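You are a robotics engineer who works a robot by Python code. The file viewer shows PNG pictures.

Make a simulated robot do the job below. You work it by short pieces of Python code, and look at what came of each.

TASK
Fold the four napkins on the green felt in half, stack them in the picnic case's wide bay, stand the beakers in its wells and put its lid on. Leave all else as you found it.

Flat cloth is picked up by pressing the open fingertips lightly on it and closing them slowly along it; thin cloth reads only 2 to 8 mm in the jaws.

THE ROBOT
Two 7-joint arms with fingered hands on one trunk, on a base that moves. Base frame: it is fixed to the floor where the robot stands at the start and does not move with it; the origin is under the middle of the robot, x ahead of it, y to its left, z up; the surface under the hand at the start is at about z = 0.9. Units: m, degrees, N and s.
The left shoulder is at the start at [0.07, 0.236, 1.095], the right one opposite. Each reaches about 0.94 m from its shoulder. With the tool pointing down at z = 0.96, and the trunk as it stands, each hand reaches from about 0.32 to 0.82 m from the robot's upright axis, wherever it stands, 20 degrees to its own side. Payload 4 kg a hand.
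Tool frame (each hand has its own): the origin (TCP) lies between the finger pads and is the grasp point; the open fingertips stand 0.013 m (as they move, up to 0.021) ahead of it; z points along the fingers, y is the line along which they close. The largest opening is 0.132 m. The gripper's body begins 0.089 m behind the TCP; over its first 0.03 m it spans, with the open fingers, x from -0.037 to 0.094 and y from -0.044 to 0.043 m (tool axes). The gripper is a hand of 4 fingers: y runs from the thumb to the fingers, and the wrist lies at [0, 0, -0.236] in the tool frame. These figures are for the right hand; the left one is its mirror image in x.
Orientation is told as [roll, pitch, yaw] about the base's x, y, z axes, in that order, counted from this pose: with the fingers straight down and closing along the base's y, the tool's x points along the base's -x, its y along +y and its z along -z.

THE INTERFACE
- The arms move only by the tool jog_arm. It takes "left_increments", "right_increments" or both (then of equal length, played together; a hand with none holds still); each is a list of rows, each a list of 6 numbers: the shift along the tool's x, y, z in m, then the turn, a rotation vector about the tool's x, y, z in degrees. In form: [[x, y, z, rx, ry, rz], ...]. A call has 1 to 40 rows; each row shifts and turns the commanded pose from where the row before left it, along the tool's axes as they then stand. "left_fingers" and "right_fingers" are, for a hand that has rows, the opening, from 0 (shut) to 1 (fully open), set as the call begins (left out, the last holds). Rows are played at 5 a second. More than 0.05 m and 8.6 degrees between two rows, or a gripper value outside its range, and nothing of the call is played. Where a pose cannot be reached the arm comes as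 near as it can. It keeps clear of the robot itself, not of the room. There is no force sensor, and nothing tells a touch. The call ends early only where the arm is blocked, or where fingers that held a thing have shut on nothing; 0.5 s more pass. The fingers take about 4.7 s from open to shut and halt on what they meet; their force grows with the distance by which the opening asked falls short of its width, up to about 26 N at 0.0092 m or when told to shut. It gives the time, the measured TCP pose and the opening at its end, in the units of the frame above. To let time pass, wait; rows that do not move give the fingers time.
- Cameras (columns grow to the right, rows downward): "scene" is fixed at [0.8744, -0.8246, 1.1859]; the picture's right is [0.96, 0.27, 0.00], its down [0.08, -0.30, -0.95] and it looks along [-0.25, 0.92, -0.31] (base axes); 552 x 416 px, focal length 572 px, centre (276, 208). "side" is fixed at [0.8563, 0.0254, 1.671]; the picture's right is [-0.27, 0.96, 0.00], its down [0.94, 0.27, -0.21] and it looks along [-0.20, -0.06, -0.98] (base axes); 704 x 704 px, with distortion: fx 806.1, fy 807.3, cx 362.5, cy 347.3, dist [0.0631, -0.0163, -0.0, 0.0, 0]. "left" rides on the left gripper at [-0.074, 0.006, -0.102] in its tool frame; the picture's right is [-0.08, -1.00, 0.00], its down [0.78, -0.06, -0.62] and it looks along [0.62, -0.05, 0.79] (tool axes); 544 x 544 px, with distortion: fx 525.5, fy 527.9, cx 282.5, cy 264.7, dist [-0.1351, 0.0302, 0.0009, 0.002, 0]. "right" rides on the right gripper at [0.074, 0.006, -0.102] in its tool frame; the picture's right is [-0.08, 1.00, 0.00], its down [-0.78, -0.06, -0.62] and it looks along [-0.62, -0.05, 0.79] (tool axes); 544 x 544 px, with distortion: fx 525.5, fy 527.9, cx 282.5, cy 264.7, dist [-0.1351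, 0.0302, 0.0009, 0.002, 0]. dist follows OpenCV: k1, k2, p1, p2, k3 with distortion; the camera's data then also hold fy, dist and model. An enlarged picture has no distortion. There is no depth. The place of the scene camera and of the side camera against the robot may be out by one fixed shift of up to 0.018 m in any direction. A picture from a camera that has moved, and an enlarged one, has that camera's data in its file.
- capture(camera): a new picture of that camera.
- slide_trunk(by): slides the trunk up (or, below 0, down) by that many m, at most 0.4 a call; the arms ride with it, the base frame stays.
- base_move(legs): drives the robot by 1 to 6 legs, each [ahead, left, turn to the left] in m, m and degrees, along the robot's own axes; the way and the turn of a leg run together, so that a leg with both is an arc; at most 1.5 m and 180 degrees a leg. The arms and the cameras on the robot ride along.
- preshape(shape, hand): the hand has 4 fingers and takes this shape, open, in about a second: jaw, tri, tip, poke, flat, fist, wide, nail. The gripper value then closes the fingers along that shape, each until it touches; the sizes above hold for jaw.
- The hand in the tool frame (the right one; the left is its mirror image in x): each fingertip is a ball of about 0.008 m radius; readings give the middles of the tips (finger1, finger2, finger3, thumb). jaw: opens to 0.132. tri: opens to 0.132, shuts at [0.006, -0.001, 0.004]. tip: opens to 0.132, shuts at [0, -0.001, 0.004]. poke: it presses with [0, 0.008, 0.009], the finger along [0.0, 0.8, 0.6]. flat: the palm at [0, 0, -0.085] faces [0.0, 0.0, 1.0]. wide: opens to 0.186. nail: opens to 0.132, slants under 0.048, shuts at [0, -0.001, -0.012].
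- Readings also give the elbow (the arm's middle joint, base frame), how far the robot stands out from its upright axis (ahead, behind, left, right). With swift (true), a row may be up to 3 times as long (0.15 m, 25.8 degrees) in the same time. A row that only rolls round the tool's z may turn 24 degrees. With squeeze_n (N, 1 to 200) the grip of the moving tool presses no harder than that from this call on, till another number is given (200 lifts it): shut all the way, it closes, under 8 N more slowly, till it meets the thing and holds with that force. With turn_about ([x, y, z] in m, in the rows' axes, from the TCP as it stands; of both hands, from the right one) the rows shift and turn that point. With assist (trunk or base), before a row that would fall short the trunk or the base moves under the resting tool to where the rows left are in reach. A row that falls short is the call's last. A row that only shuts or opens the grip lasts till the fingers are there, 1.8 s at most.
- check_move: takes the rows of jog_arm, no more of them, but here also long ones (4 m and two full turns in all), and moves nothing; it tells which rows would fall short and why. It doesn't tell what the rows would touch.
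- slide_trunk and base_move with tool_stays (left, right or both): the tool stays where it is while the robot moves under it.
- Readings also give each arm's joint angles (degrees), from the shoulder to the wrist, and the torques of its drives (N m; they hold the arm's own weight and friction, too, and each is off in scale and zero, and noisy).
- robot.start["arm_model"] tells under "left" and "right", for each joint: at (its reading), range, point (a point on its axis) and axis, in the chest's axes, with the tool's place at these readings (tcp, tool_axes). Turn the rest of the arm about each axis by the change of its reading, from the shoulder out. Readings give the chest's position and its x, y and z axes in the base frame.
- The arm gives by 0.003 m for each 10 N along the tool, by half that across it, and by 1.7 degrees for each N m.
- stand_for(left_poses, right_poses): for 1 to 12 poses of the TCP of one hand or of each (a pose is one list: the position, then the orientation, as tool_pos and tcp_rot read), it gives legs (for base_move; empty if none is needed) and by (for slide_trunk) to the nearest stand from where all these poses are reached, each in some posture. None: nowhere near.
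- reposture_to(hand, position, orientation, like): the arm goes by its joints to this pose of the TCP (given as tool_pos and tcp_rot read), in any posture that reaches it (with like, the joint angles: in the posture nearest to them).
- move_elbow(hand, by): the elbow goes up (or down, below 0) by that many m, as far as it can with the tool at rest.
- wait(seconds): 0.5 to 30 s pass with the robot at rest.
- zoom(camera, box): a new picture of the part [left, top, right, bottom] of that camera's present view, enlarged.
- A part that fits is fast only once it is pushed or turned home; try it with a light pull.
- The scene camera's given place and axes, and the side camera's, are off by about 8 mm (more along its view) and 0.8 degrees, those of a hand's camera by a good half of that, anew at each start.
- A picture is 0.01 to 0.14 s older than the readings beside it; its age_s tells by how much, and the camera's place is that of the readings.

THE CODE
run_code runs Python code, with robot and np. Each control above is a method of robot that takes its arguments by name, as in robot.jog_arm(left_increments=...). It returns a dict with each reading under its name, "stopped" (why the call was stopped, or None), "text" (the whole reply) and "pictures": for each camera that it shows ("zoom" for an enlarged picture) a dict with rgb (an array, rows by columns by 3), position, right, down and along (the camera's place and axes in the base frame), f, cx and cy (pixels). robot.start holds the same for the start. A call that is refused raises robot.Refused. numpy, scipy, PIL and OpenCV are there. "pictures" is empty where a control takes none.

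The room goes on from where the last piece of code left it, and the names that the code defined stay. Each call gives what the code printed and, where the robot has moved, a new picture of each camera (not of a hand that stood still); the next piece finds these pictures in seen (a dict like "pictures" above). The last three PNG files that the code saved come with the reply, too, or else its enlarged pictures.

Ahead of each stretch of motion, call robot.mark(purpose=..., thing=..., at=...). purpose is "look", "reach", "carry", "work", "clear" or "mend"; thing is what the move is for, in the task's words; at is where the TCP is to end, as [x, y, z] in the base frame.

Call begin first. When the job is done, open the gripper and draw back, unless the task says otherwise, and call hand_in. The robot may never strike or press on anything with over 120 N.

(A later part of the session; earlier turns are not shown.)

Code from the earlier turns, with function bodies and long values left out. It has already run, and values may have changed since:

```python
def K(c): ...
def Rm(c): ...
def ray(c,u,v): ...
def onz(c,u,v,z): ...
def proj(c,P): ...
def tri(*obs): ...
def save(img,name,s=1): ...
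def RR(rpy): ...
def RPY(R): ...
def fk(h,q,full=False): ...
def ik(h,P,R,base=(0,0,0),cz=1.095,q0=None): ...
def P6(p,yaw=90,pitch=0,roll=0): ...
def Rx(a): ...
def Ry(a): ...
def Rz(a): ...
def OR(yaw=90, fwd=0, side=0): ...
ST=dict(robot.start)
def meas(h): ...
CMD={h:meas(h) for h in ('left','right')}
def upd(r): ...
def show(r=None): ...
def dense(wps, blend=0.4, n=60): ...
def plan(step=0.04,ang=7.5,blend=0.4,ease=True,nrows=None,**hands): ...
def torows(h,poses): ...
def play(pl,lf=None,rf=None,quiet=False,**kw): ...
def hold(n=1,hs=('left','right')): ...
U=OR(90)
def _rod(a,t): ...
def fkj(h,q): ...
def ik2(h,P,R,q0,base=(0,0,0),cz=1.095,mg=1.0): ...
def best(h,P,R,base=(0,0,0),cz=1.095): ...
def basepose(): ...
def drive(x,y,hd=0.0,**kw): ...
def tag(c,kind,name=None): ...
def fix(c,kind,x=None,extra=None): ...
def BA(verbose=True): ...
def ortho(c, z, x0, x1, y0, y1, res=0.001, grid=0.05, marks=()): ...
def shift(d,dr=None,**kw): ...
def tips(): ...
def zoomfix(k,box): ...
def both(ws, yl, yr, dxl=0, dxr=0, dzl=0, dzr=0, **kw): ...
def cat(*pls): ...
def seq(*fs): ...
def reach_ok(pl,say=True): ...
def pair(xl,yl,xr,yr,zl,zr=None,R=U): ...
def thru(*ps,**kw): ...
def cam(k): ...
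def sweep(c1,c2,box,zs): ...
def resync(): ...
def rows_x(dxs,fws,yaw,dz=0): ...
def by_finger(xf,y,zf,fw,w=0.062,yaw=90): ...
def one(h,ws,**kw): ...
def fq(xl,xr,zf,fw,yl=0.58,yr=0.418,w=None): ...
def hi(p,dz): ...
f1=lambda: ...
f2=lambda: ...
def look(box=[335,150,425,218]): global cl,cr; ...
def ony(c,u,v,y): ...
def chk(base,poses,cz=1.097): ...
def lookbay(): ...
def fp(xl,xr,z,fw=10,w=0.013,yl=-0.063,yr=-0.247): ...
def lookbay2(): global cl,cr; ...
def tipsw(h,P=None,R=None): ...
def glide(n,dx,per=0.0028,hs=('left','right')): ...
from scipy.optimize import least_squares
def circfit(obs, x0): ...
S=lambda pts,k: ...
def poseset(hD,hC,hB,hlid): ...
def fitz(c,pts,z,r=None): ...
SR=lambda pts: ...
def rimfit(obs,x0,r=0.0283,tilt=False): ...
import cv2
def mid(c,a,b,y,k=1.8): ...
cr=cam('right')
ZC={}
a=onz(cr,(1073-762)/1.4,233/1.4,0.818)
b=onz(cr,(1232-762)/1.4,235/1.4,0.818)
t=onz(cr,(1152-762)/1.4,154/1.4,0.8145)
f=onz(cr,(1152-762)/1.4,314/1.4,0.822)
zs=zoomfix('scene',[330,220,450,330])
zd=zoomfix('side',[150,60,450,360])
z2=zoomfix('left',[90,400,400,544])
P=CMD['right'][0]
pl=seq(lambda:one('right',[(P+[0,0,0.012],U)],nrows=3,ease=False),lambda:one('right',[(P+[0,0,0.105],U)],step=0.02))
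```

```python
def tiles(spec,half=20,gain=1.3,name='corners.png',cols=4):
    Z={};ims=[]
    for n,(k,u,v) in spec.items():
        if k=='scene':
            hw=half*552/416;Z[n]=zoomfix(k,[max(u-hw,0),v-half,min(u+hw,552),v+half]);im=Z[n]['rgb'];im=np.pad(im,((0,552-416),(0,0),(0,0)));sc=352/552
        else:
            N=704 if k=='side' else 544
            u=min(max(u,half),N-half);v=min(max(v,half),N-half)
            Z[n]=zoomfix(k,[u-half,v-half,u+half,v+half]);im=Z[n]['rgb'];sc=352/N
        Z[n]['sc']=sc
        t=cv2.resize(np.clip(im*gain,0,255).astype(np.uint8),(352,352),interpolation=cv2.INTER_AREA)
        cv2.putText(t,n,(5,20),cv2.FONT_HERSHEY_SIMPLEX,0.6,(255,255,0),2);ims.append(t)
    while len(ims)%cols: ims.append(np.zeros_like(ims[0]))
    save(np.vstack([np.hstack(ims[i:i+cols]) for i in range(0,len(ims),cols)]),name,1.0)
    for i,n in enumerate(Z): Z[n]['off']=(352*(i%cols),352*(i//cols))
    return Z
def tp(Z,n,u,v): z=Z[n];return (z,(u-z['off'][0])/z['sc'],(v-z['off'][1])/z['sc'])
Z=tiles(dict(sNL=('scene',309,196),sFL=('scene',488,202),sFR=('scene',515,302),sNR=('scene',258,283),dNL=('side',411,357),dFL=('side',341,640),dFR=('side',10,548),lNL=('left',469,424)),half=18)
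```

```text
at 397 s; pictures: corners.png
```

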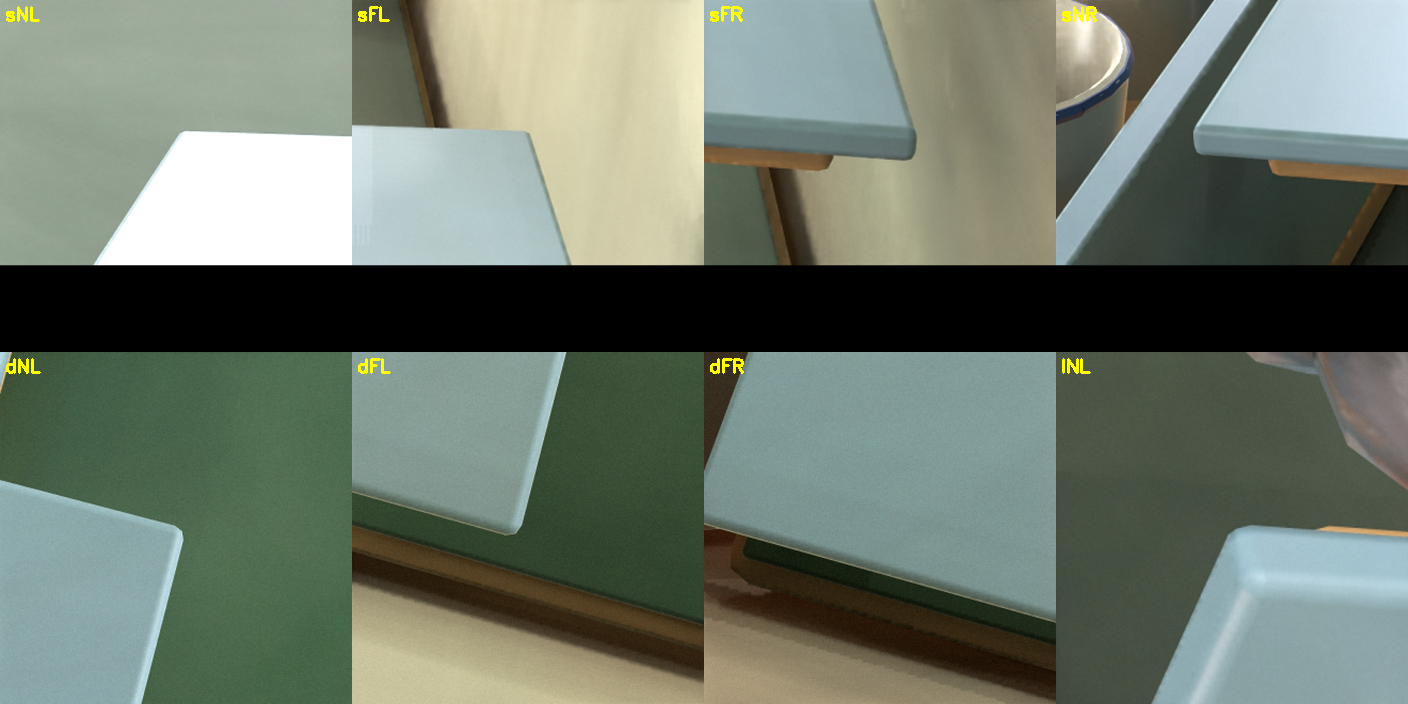

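```python
LX,LY=0.2668/2,0.3185/2
CN=dict(NL=(-1,1),FL=(1,1),FR=(1,-1),NR=(-1,-1))
def lidpt(p,n,dz=0,inset=0):
    s=CN[n];R=Rz(p[5])@Ry(p[4])@Rx(p[3]);return np.array(p[:3])+R@np.array([s[0]*(LX-inset),s[1]*(LY-inset),dz])
def lidfit(obs,x0,say=True):
    def res(p):
        o=[]
        for n,(c,u,v) in obs:
            q=lidpt(p,n);uv=proj(c,q)[0];d=np.dot(q-np.array(c['position']),np.array(c['along']))
            o+=list((uv-[u,v])*d/c['f']*1000)
        return np.array(o)
    s=least_squares(res,x0,x_scale=[.001]*3+[.3]*3)
    if say: print('pose',s.x[:3].round(4),'rx,ry,rz',s.x[3:].round(2),'res mm',s.fun.round(1))
    return s.x
obs=[('NL',tp(Z,'sNL',181,130)),('FL',tp(Z,'sFL',529,131)),('FR',tp(Z,'sFR',917,130)),('NR',tp(Z,'sNR',1192,123)),('NL',tp(Z,'dNL',185,528)),('FL',tp(Z,'dFL',519,537)),('FR',tp(Z,'dFR',686,519))]
pl_=lidfit(obs,[0.83,-0.123,0.9,0,0,1]);print(meas('right')[0])
# plug
for n,t,u,v in (('FR','sFR',832,169),('NR','sNR',1272,175),('FR','sFR',914,160),('NR','sNR',1195,154)):
    c,uu,vv=tp(Z,t,u,v)
    s=least_squares(lambda a:proj(c,lidpt(pl_,n,a[0],a[1]))[0]-[uu,vv],[-0.01,0.005]);print(n,s.x.round(4))
Zc=tiles(dict(dNR=('side',169,32),dNL=('side',452,104),dFL=('side',387,336),sNL=('scene',139,203),sFL=('scene',294,217),lFL=('left',418,419)),half=18,gain=1.0,name='c2.png')
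```

```text
pose [ 0.8298 -0.1234  0.9059] rx,ry,rz [-0.51 -3.12  1.35] res mm [ 0.3 -0.   0.3  0.1 -0.  -0.1  0.4  0.1  0.  -0.2  0.1 -0.4  0.  -0.3]
[ 0.8404 -0.1231  0.9167]
FR [-0.0109  0.0084]
NR [-0.0118  0.0087]
FR [-0.0044 -0.    ]
NR [-0.0048 -0.0002]
at 397 s; pictures: c2.png
```

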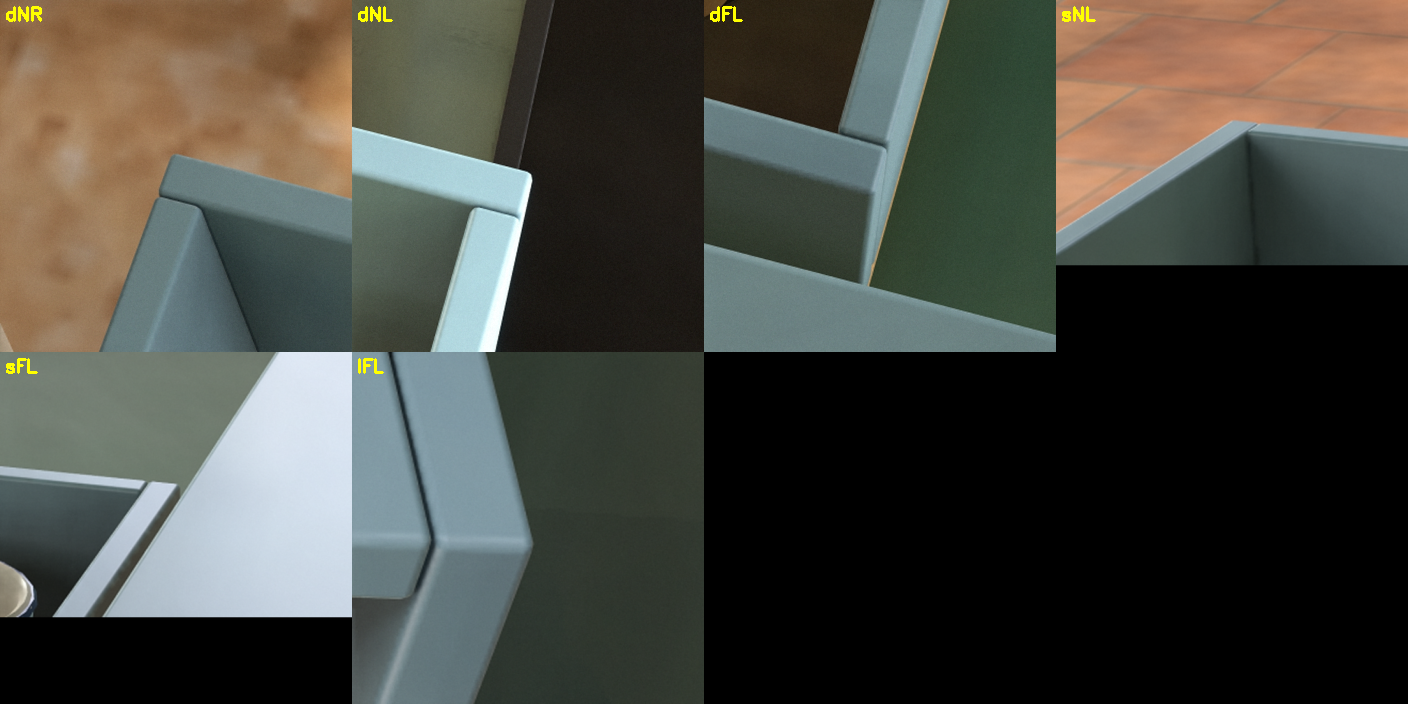

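```python
obsC=[('NR',tp(Zc,'dNR',173,154)),('NL',tp(Zc,'dNL',534,174)),('FL',tp(Zc,'dFL',875,196)),('FR',(ZC['cFR'],2*165,2*175)),('NL',tp(Zc,'sNL',1233,120)),('FL',tp(Zc,'sFL',181,485))]
pc=lidfit(obsC,[0.544,-0.158,0.869,0,0,0.4])
a=onz(*tp(Zc,'dFL',839,132),pc[2]);b=onz(*tp(Zc,'dFL',875,196),pc[2]);print('wall',(b-a).round(4))
def Rof(p): return Rz(p[5])@Ry(p[4])@Rx(p[3])
OFF=np.array([0.005,0.0,-0.001])   # camera frame -> told frame of the right hand
def lid_target(pl,pc,dz):
    # returns commanded TCP pose that puts the lid's top dz above its seated height
    P,R=CMD['right'];Pc=P-OFF
    dR=Rof(pc)@Rof(pl).T
    top=pc[:3]+np.array([0,0,0.0055+dz])
    return top+dR@(Pc-pl[:3])+OFF, dR@R
Pt,Rt_=lid_target(pl_,pc,0.0);print(Pt.round(4),Rt_.round(3))
print(chk((0.1918,0.0362,-0.3),[('right',Pt,Rt_),('right',Pt+[0,0,0.035],Rt_)],1.099))
Pn=CMD['right'][0]
pl=one('right',[([0.76,-0.133,0.921],Rt_),(Pt+[0.02,0.002,0.036],Rt_),(Pt+[0,0,0.028],Rt_),(Pt+[0,0,0.016],Rt_)],step=0.025,blend=0.5)
print([tuple(np.round(p[0],3).tolist()) for p in pl['right']],reach_ok(pl))
pl2=seq(lambda:pl,lambda:one('right',[(Pt+[0,0,-0.002],Rt_)],step=0.005));print(reach_ok(pl2))
```

```text
pose [ 0.5441 -0.1577  0.8704] rx,ry,rz [-0.25 -0.02  0.51] res mm [-0.  -0.1 -0.5  0.2  0.1 -0.3  0.3 -0.   0.4 -0.1 -0.1 -0. ]
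wall [0.0069 0.0068 0.    ]
[ 0.5551 -0.157   0.8859] [[-0.015 -0.998 -0.054]
 [-1.     0.014  0.004]
 [-0.003  0.054 -0.999]]
[('r', [141, 40, -129, 138, -61, 26, 1], np.float64(0.0)), ('r', [146, 40, -128, 137, -62, 33, 0], np.float64(0.0))]
[(0.828, -0.124, 0.917), (0.803, -0.127, 0.918), (0.779, -0.131, 0.92), (0.754, -0.134, 0.92), (0.729, -0.137, 0.921), (0.705, -0.14, 0.921), (0.68, -0.143, 0.921), (0.655, -0.145, 0.921), (0.63, -0.148, 0.921), (0.606, -0.151, 0.921), (0.581, -0.154, 0.92), (0.558, -0.157, 0.914), (0.555, -0.157, 0.902)] True
True
at 397 s; pictures: scene, side
```

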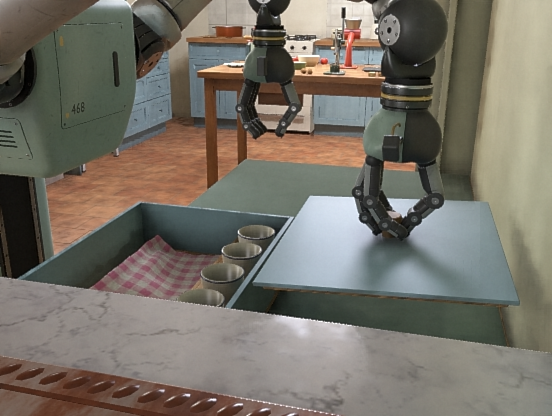

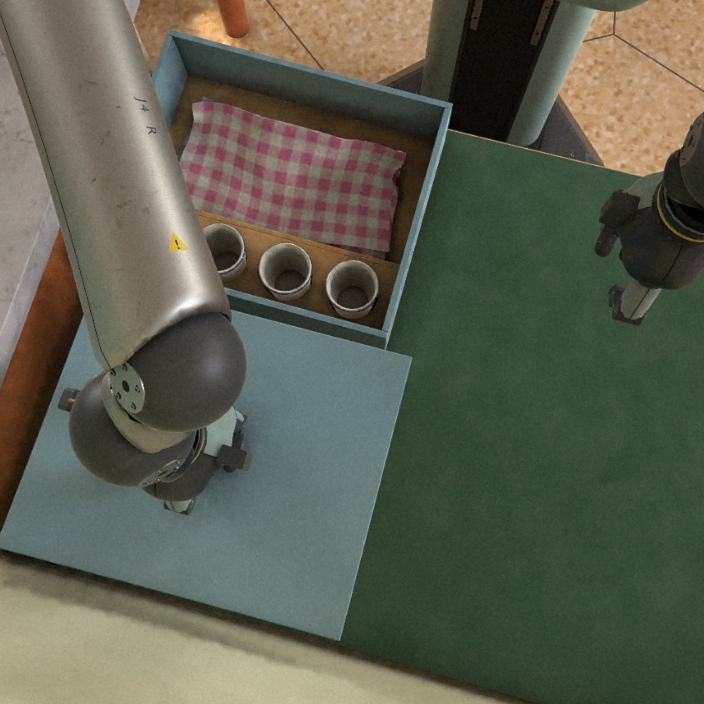

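```python
robot.mark(purpose='carry',thing='lid',at=[float(v) for v in Pt])
play(pl)
print(ST['right_fingertips'])
look([0,150,330,330])
pe=np.r_[pc[:2],pc[2]+0.0215,pc[3:]]
cs=cam('scene');cd=cam('side');cl=cam('left')
spec={}
for n in CN:
    for k,c in (('side',cd),('scene',cs)):
        u,v=proj(c,lidpt(pe,n))[0];spec[k[:2]+n]=(k,float(u),float(v))
print(spec)
spec={k:v for k,v in spec.items() if v[1]>26}
Z=tiles(spec,half=18,gain=1.15)
```

```text
left [0.5796 0.199  0.9608] [-0.2  0.  89.9] w 0.0224 err [-0.4 -1.   0.8] 0.2 q [141.0, 38.8, -113.6, 131.4, -71.7, 35.2, 0.1] tq [11.2, -2.27, 7.99, -5.3]
right [ 0.5552 -0.1574  0.9021] [ 2.9 -0.2 89.3] w 0.0076 err [ 0.1 -0.4  0.2] 0.2 q [136.7, 43.6, -119.1, 137.5, -69.1, 28.4, 0.8] tq [14.01, -5.17, 7.56, -3.93]
t 400.3 base [0.1918, 0.0362, -0.3] chest [0.1954, 0.0345, 1.0989] stopped None
[[0.0234, -0.0107, -0.0017], [0.0009, 0.0203, 0.0048], [-0.0229, -0.004, 0.0037], [0.0002, -0.0139, 0.0016]]
{'siNL': ('side', 454.6465816882567, 93.45245790498973), 'scNL': ('scene', 138.4955195995172, 188.97028298602206), 'siFL': ('side', 387.1342969600956, 333.4803748026815), 'scFL': ('scene', 294.91329176746035, 204.00291686769182), 'siFR': ('side', 79.47633693195138, 248.9313121780674), 'scFR': ('scene', 224.51637113191094, 297.95206996103343), 'siNR': ('side', 163.71834970899383, 16.796347783284318), 'scNR': ('scene', 5.839716475297564, 267.05664594957307)}
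at 400 s; pictures: scene, right, side, hands.png, z.png, corners.png
```

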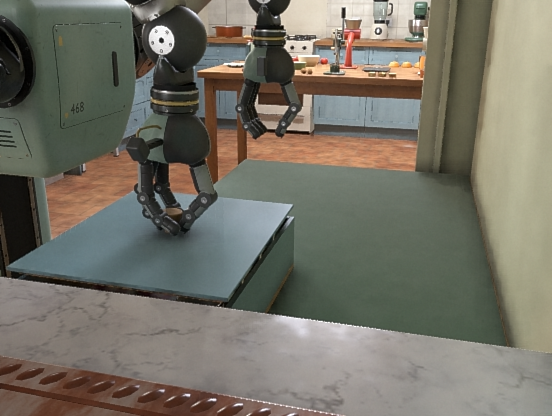

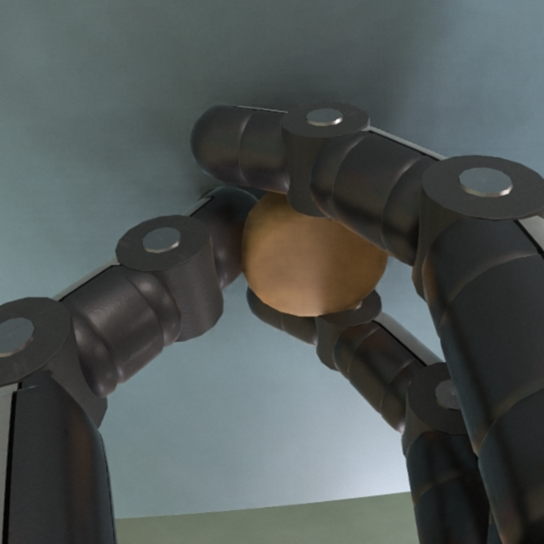

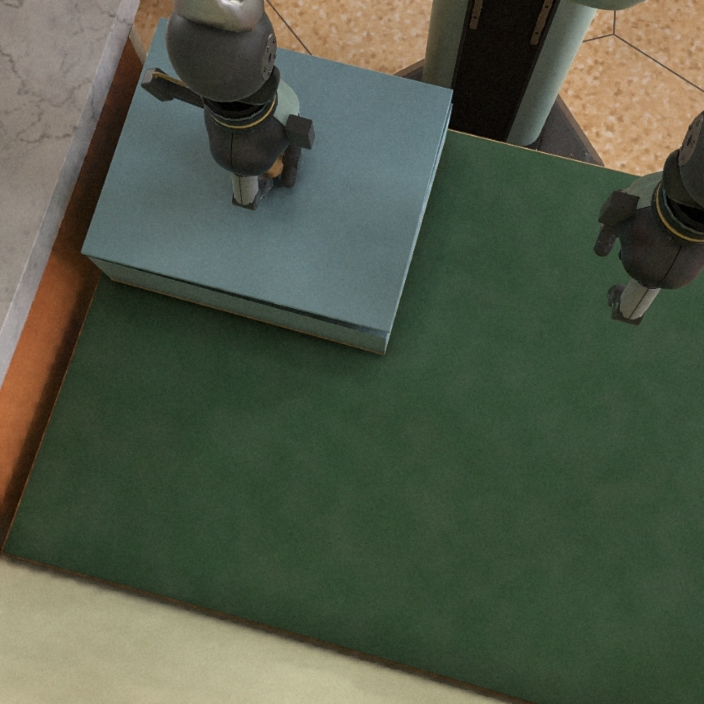

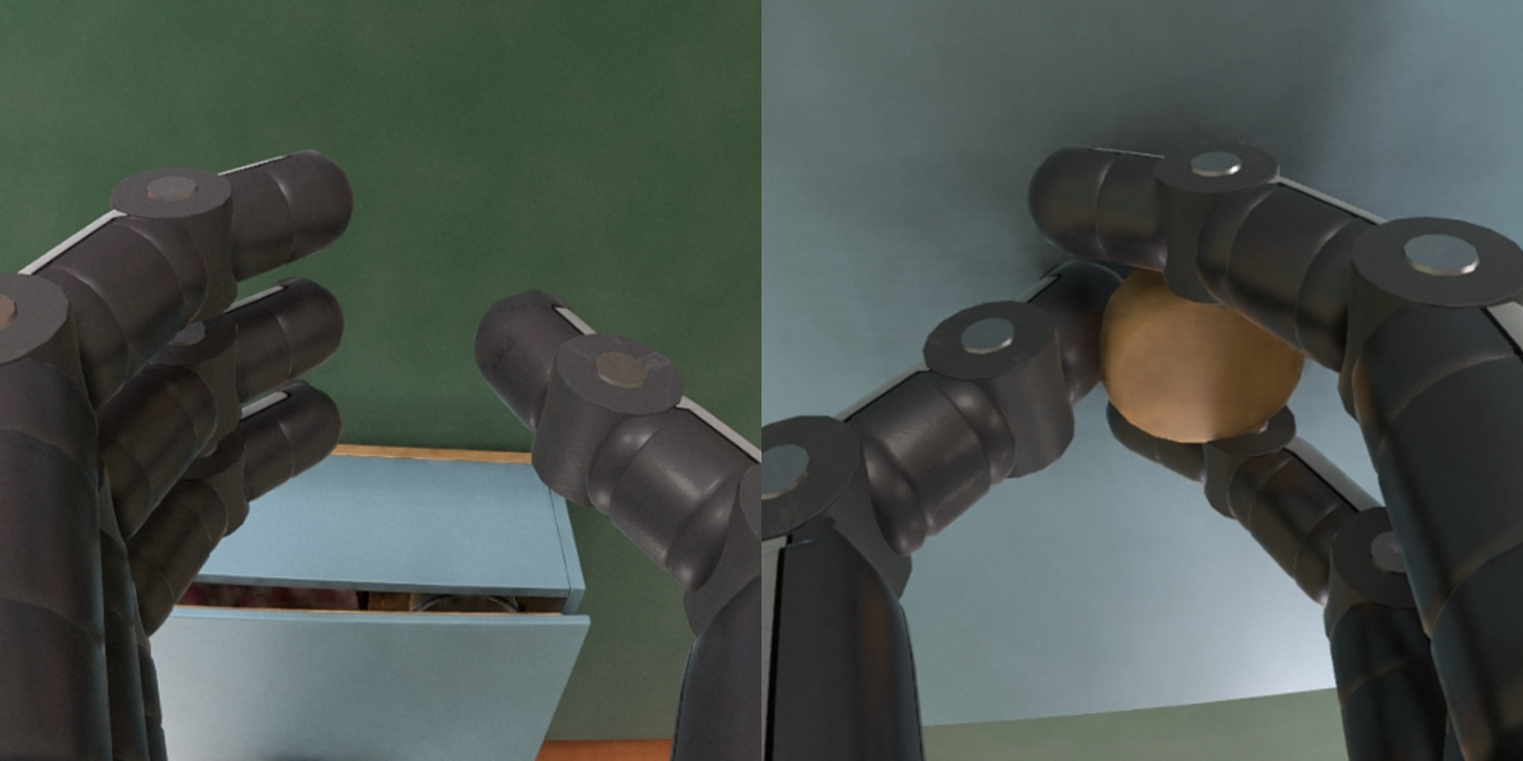

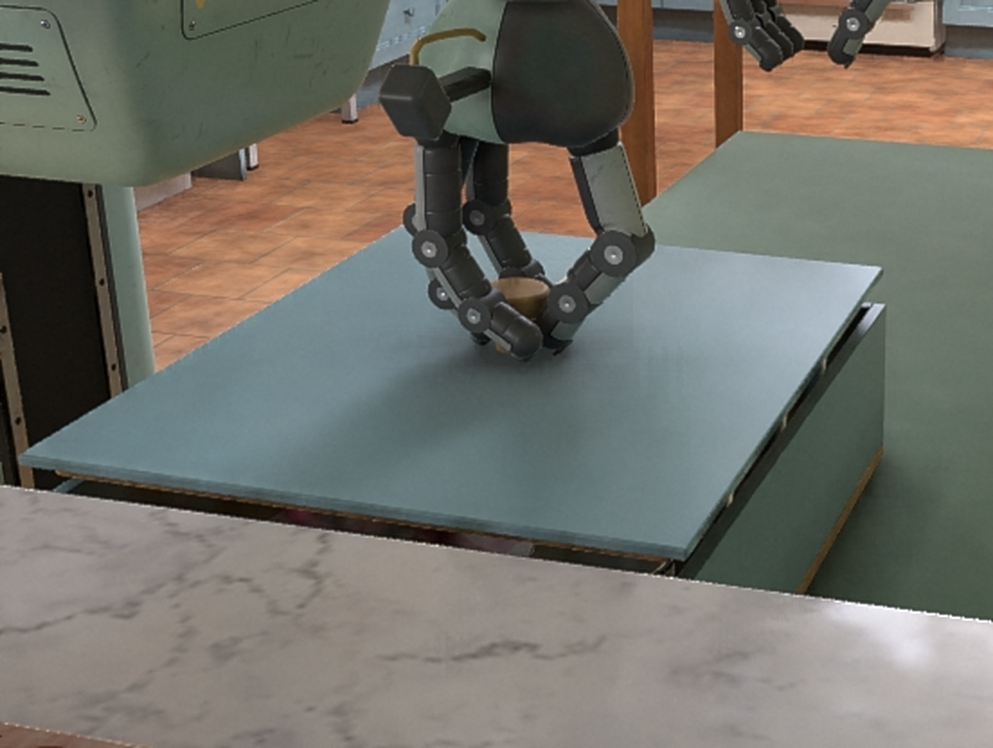

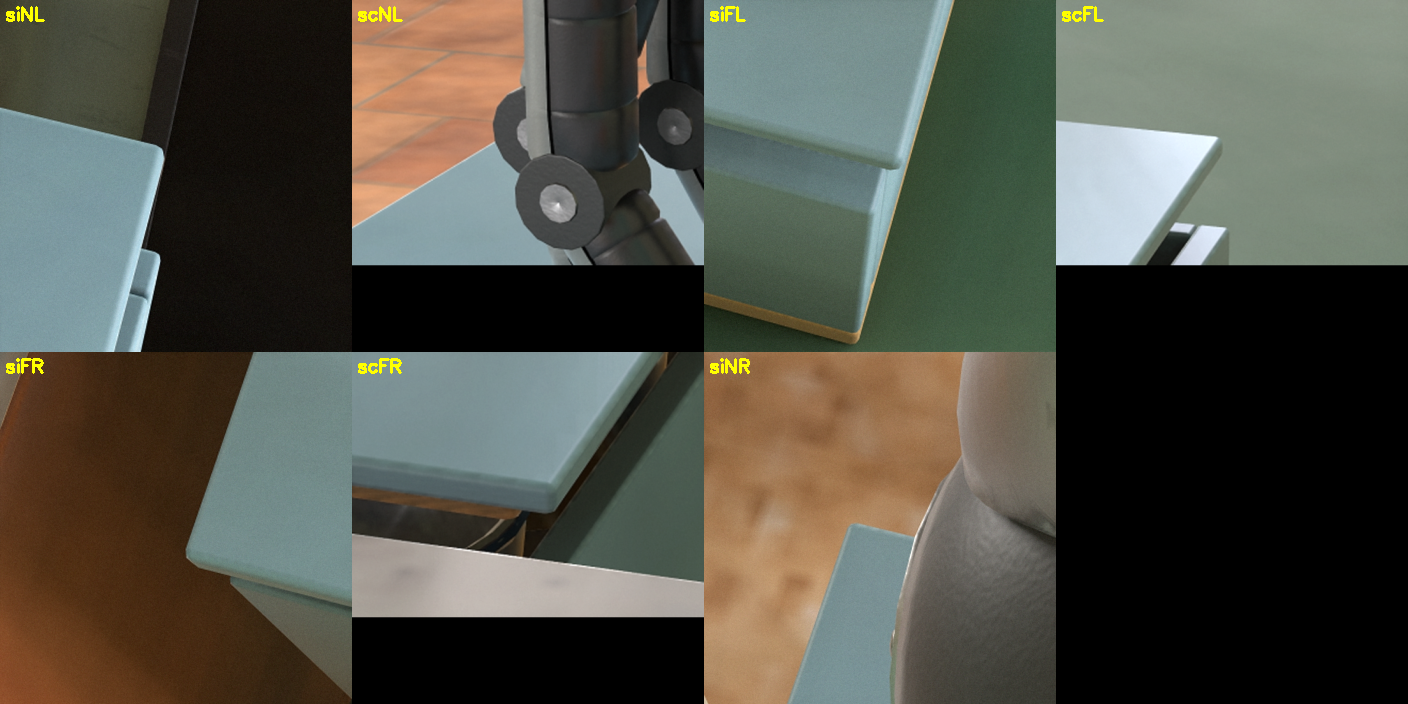

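```python
zs=zoomfix('scene',[0,150,330,330])
obs=[('NL',tp(Z,'siNL',165,149)),('FL',tp(Z,'siFL',901,159)),('FR',tp(Z,'siFR',184,556)),('NR',tp(Z,'siNR',849,522)),('FL',tp(Z,'scFL',1222,138)),('FR',tp(Z,'scFR',555,484)),('NR',(zs,19/1.8,456/1.8))]
pl_=lidfit(obs,pe);print('case',pc.round(4))
Pt,Rt_=lid_target(pl_,pc,0.0);print(Pt.round(4),CMD['right'][0].round(4))
for n in CN: print(n,((lidpt(pl_,n)-lidpt(pc,n))*1000).round(1))
```

```text
pose [ 0.5441 -0.158   0.8919] rx,ry,rz [-0.49  0.54  1.57] res mm [-0.5  0.   0.1  0.4  0.1 -0.   0.2  0.3 -0.3 -0.2 -0.2  0.  -0.1 -0.3]
case [ 0.5441 -0.1577  0.8704 -0.2531 -0.0199  0.5138]
[ 0.5549 -0.1568  0.886 ] [ 0.5551 -0.157   0.9019]
NL [-2.8 -2.9 22.1]
FL [-2.9  2.1 19.5]
FR [ 3.   2.2 20.8]
NR [ 3.1 -2.8 23.5]
at 400 s; pictures: 855_zoom.png
```

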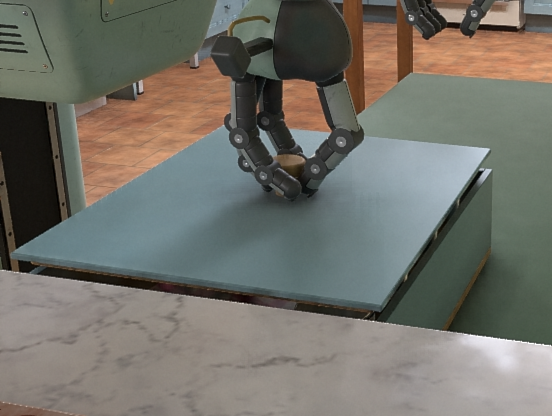

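```python
play(one('right',[(Pt+[0,0,0.010],Rt_)],nrows=3,ease=False))
def lidtiles(dz):
    pe=np.r_[pc[:2],pc[2]+0.0055+dz,pc[3:]];spec={}
    for k,c,ns in (('side',cd,('NL','FL','FR','NR')),('scene',cs,('FL','FR','NR'))):
        for n in ns:
            u,v=proj(c,lidpt(pe,n))[0];spec[k[:2]+n]=(k,float(max(u,24.5)),float(v))
    spec['lFL']=('left',418,425)
    return tiles(spec,half=18,gain=1.15)
Z=lidtiles(0.010)
```

```text
left [0.5791 0.199  0.961 ] [-0.2 -0.1 89.9] w 0.0224 err [-0.9 -1.   1. ] 0.2 q [141.0, 38.8, -113.6, 131.5, -71.7, 35.2, 0.1] tq [11.24, -2.53, 8.41, -5.82]
right [ 0.5554 -0.157   0.8965] [ 2.5 -0.3 88. ] w 0.0076 err [ 0.5 -0.2  0.5] 0.2 q [135.9, 43.8, -119.3, 137.9, -68.8, 27.0, 2.4] tq [13.32, -5.17, 7.89, -3.69]
t 401.9 base [0.1918, 0.0362, -0.3] chest [0.195, 0.0345, 1.0989] stopped None
at 402 s; pictures: scene, right, side, corners.png
```

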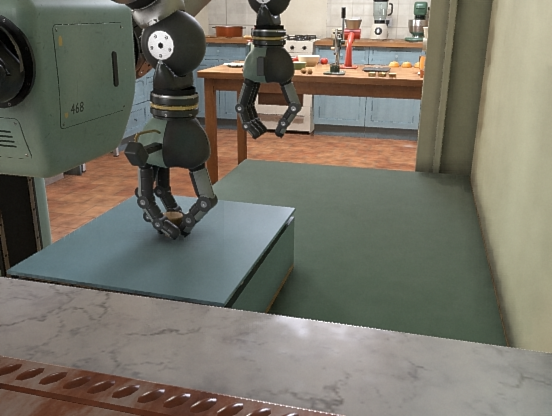

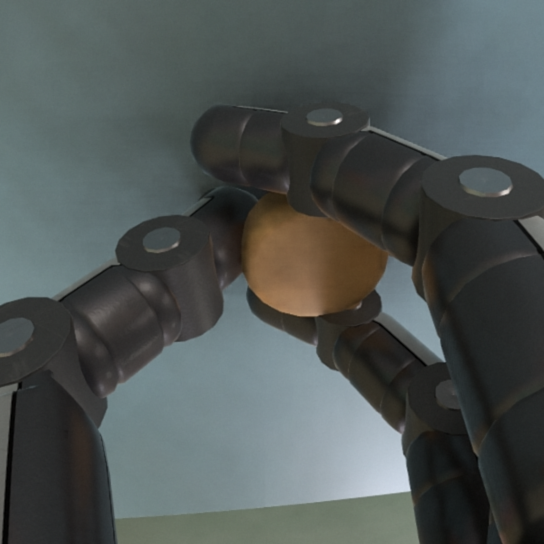

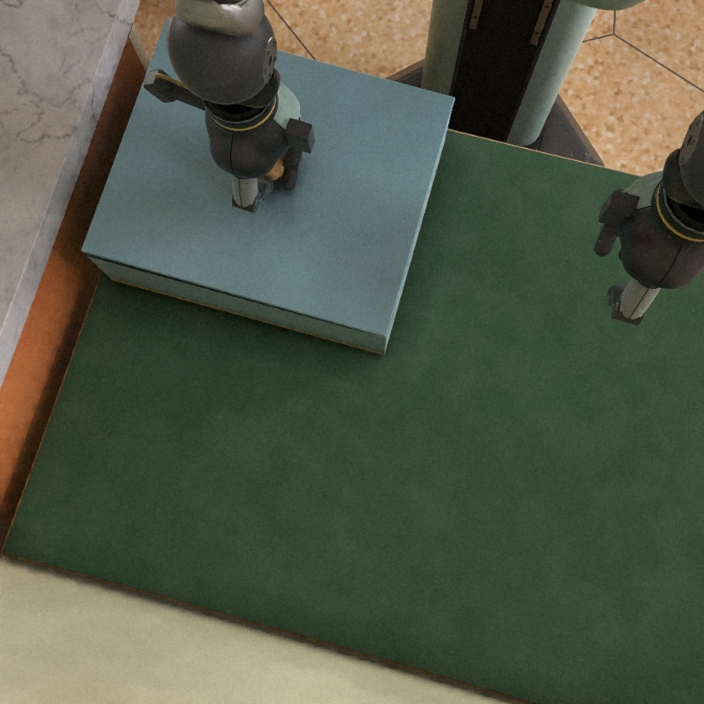

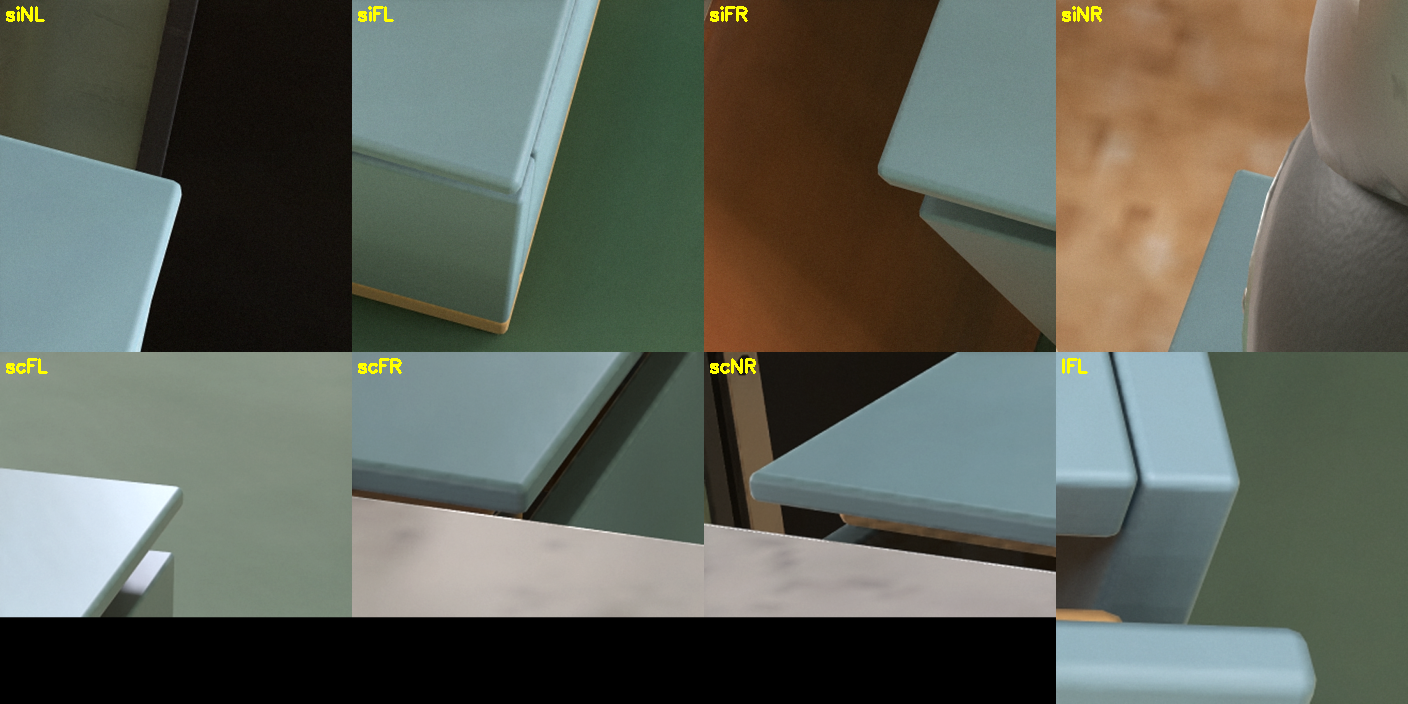

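```python
obs=[('NL',tp(Z,'siNL',183,184)),('FL',tp(Z,'siFL',518,189)),('FR',tp(Z,'siFR',876,172)),('NR',tp(Z,'siNR',1238,168)),('FL',tp(Z,'scFL',1222-1040,487)),('FR',tp(Z,'scFR',526,484)),('NR',tp(Z,'scNR',748,475))]
pl_=lidfit(obs,pe);print('case',pc.round(4))
Pt,Rt2=lid_target(pl_,pc,0.0);print(Pt.round(4),CMD['right'][0].round(4))
for n in CN: print(n,((lidpt(pl_,n)-lidpt(pc,n))*1000).round(1))
```

```text
pose [ 0.5447 -0.1575  0.8865] rx,ry,rz [-0.33  0.22  0.16] res mm [-0.3  0.1  0.2 -0.3  0.  -0.1 -0.   0.2  0.2 -0.  -0.3  0.1  0.2 -0.2]
case [ 0.5441 -0.1577  0.8704 -0.2531 -0.0199  0.5138]
[ 0.5543 -0.157   0.8854] [ 0.5549 -0.1568  0.896 ]
NL [ 1.6  1.  16.4]
FL [ 1.6 -0.6 15.3]
FR [-0.4 -0.6 15.7]
NR [-0.4  1.  16.8]
at 402 s; pictures: none, as the robot has not moved
```

```python
Rf=Rz(0.28)@Ry(-0.15)@CMD['right'][1]
pl=seq(lambda:one('right',[(Pt+[0,0,0.008],Rf)],nrows=2,ease=False),lambda:one('right',[(Pt+[0,0,-0.003],Rf)],nrows=4,ease=False))
play(pl)
print(ST['right_fingertips'])
look([0,150,330,330])
Z=lidtiles(0.0)
```

```text
left [0.5788 0.199  0.9611] [-0.3  0.  89.9] w 0.0224 err [-1.2 -1.   1.1] 0.3 q [141.0, 38.8, -113.6, 131.5, -71.7, 35.2, 0.1] tq [10.91, -2.23, 7.76, -5.79]
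right [ 0.5544 -0.1562  0.8851] [ 2.3 -0.4 88.5] w 0.0076 err [0.1 0.8 2.7] 0.2 q [134.3, 43.7, -119.7, 138.4, -68.3, 24.6, 2.4] tq [11.97, -5.63, 6.25, -2.31]
t 403.4 base [0.1918, 0.0362, -0.3] chest [0.1945, 0.0346, 1.0992] stopped None
[[0.0234, -0.0107, -0.0017], [0.0009, 0.0203, 0.0048], [-0.0229, -0.004, 0.0037], [0.0002, -0.0139, 0.0016]]
at 403 s; pictures: scene, right, side, hands.png, z.png, corners.png
```

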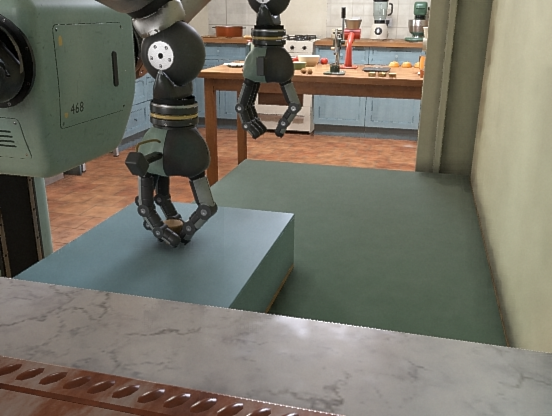

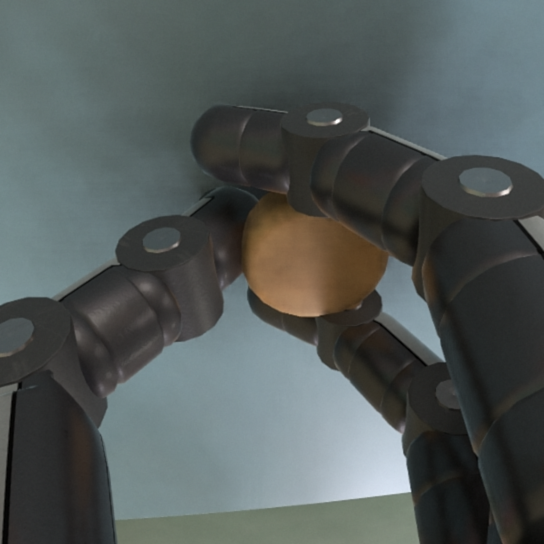

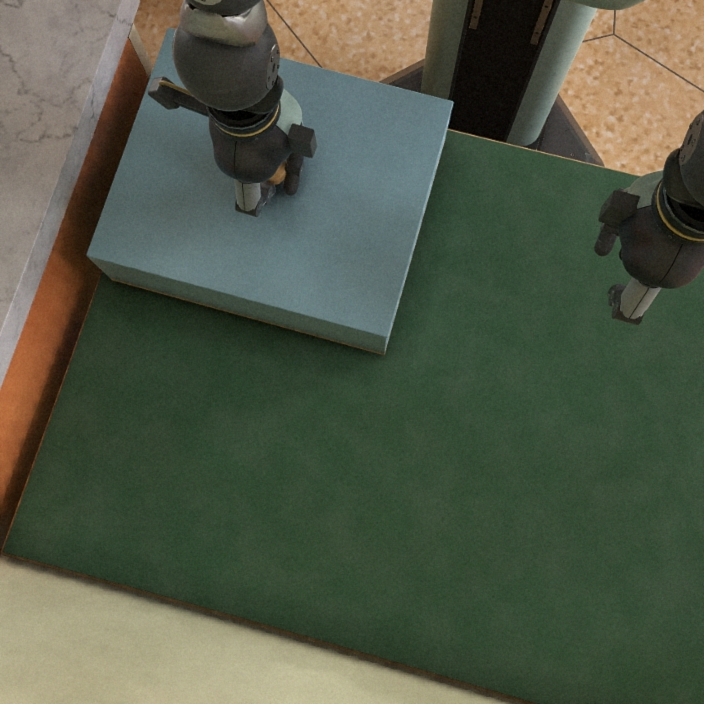

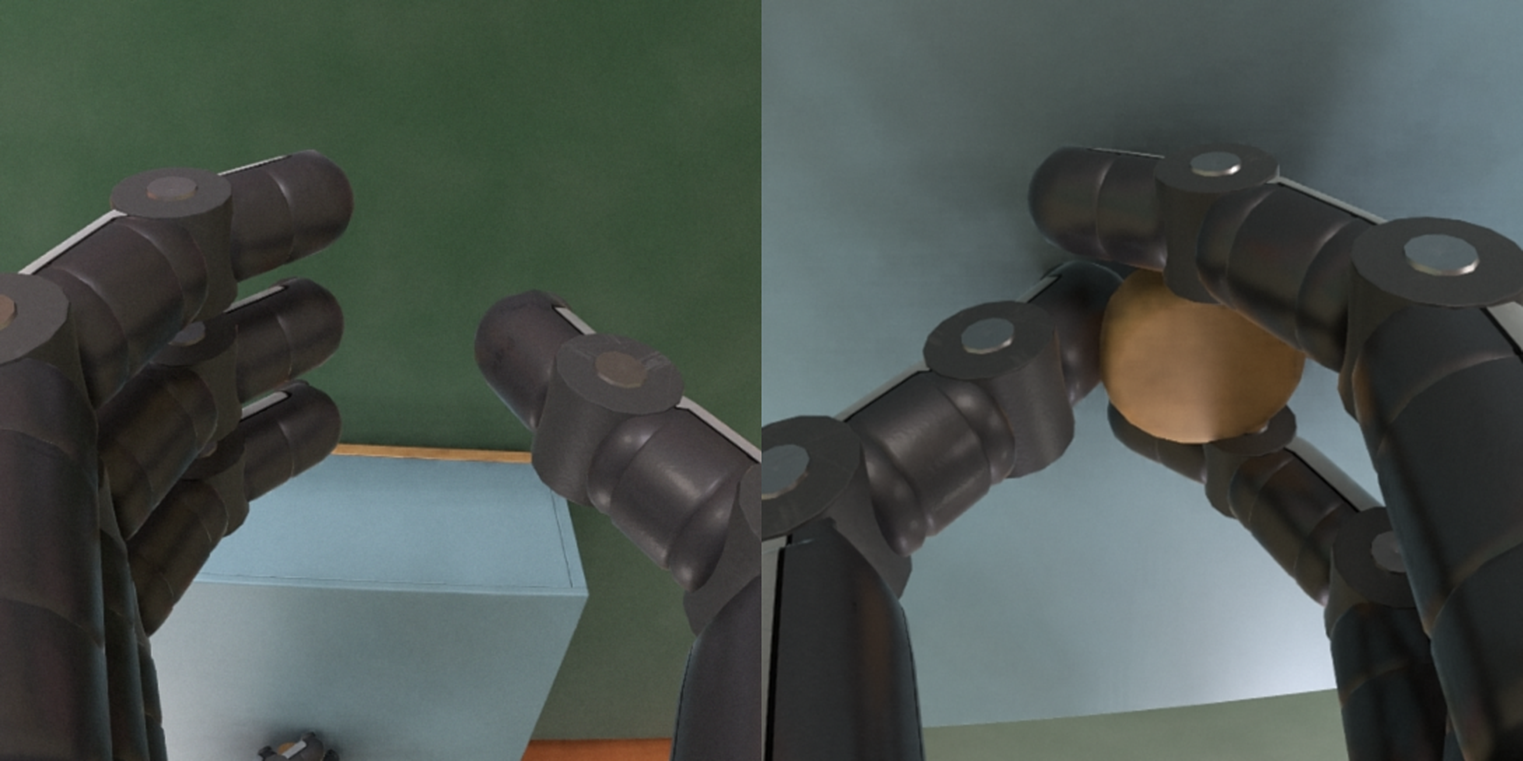

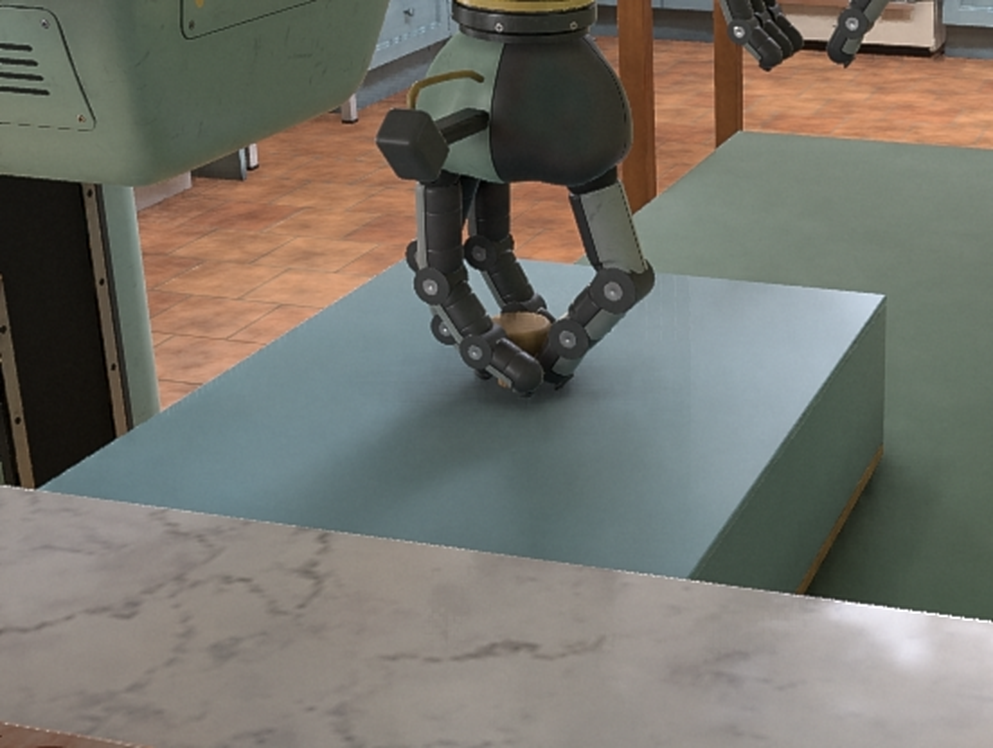

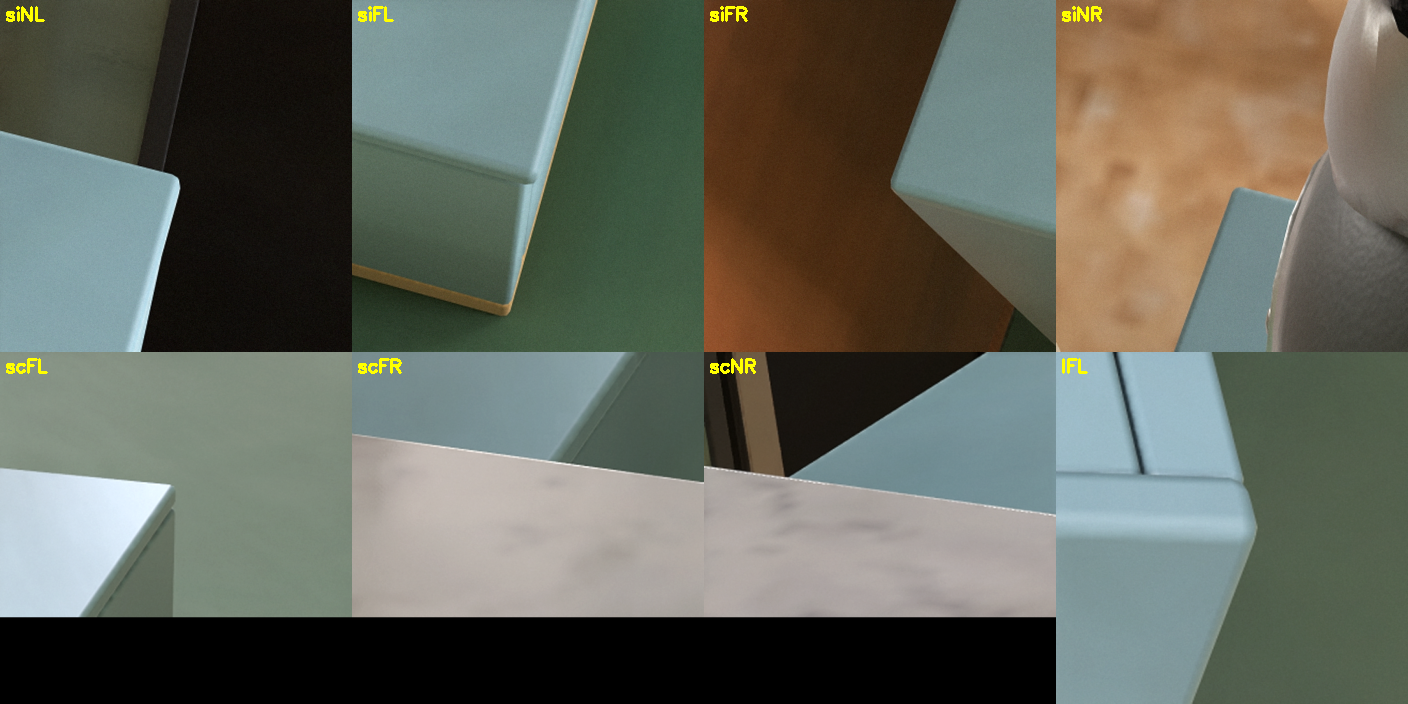

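```python
obs=[('NL',tp(Z,'siNL',181,179)),('FL',tp(Z,'siFL',536,178)),('FR',tp(Z,'siFR',889,186)),('NR',tp(Z,'siNR',1234,186)),('FL',tp(Z,'scFL',175,486))]
pl_=lidfit(obs,pe)
for n in CN: print(n,((lidpt(pl_,n)-lidpt(pc,n))*1000).round(1))
robot.mark(purpose='work',thing='lid',at=[0.5543,-0.157,0.885])
try:
    play(one('right',[(Pt+[0,0.0005,-0.010],Rf)],nrows=4,ease=False))
except RuntimeError as e: print(e)
print(ST['right_fingertips'])
Z=lidtiles(0.0)
```

```text
pose [ 0.5443 -0.1568  0.8749] rx,ry,rz [-0.21 -0.08  0.68] res mm [-0.3 -0.1  0.1 -0.1  0.  -0.   0.2 -0.1  0.2  0. ]
NL [-0.2  0.4  4.5]
FL [-0.3  1.2  4.8]
FR [0.7 1.2 4.6]
NR [0.7 0.4 4.3]
left [0.5787 0.199  0.9608] [-0.3  0.  89.9] w 0.0224 err [-1.3 -1.   0.8] 0.3 q [140.9, 38.7, -113.7, 131.4, -71.7, 35.1, 0.0] tq [10.99, -2.33, 8.06, -6.09]
right [ 0.5557 -0.1564  0.8842] [ 2.1 -0.3 88.5] w 0.0086 err [1.4 0.1 8.8] 0.4 q [134.0, 43.5, -119.7, 138.1, -68.3, 24.3, 2.2] tq [6.97, -6.35, 3.23, -0.83]
t 404.7 base [0.1918, 0.0361, -0.3] chest [0.1938, 0.0345, 1.0992] stopped None
[[0.0234, -0.0107, -0.0017], [-0.0006, 0.0219, 0.0033], [-0.0227, -0.0063, 0.0014], [0.0006, -0.0117, 0.0013]]
at 405 s; pictures: scene, side, corners.png
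```

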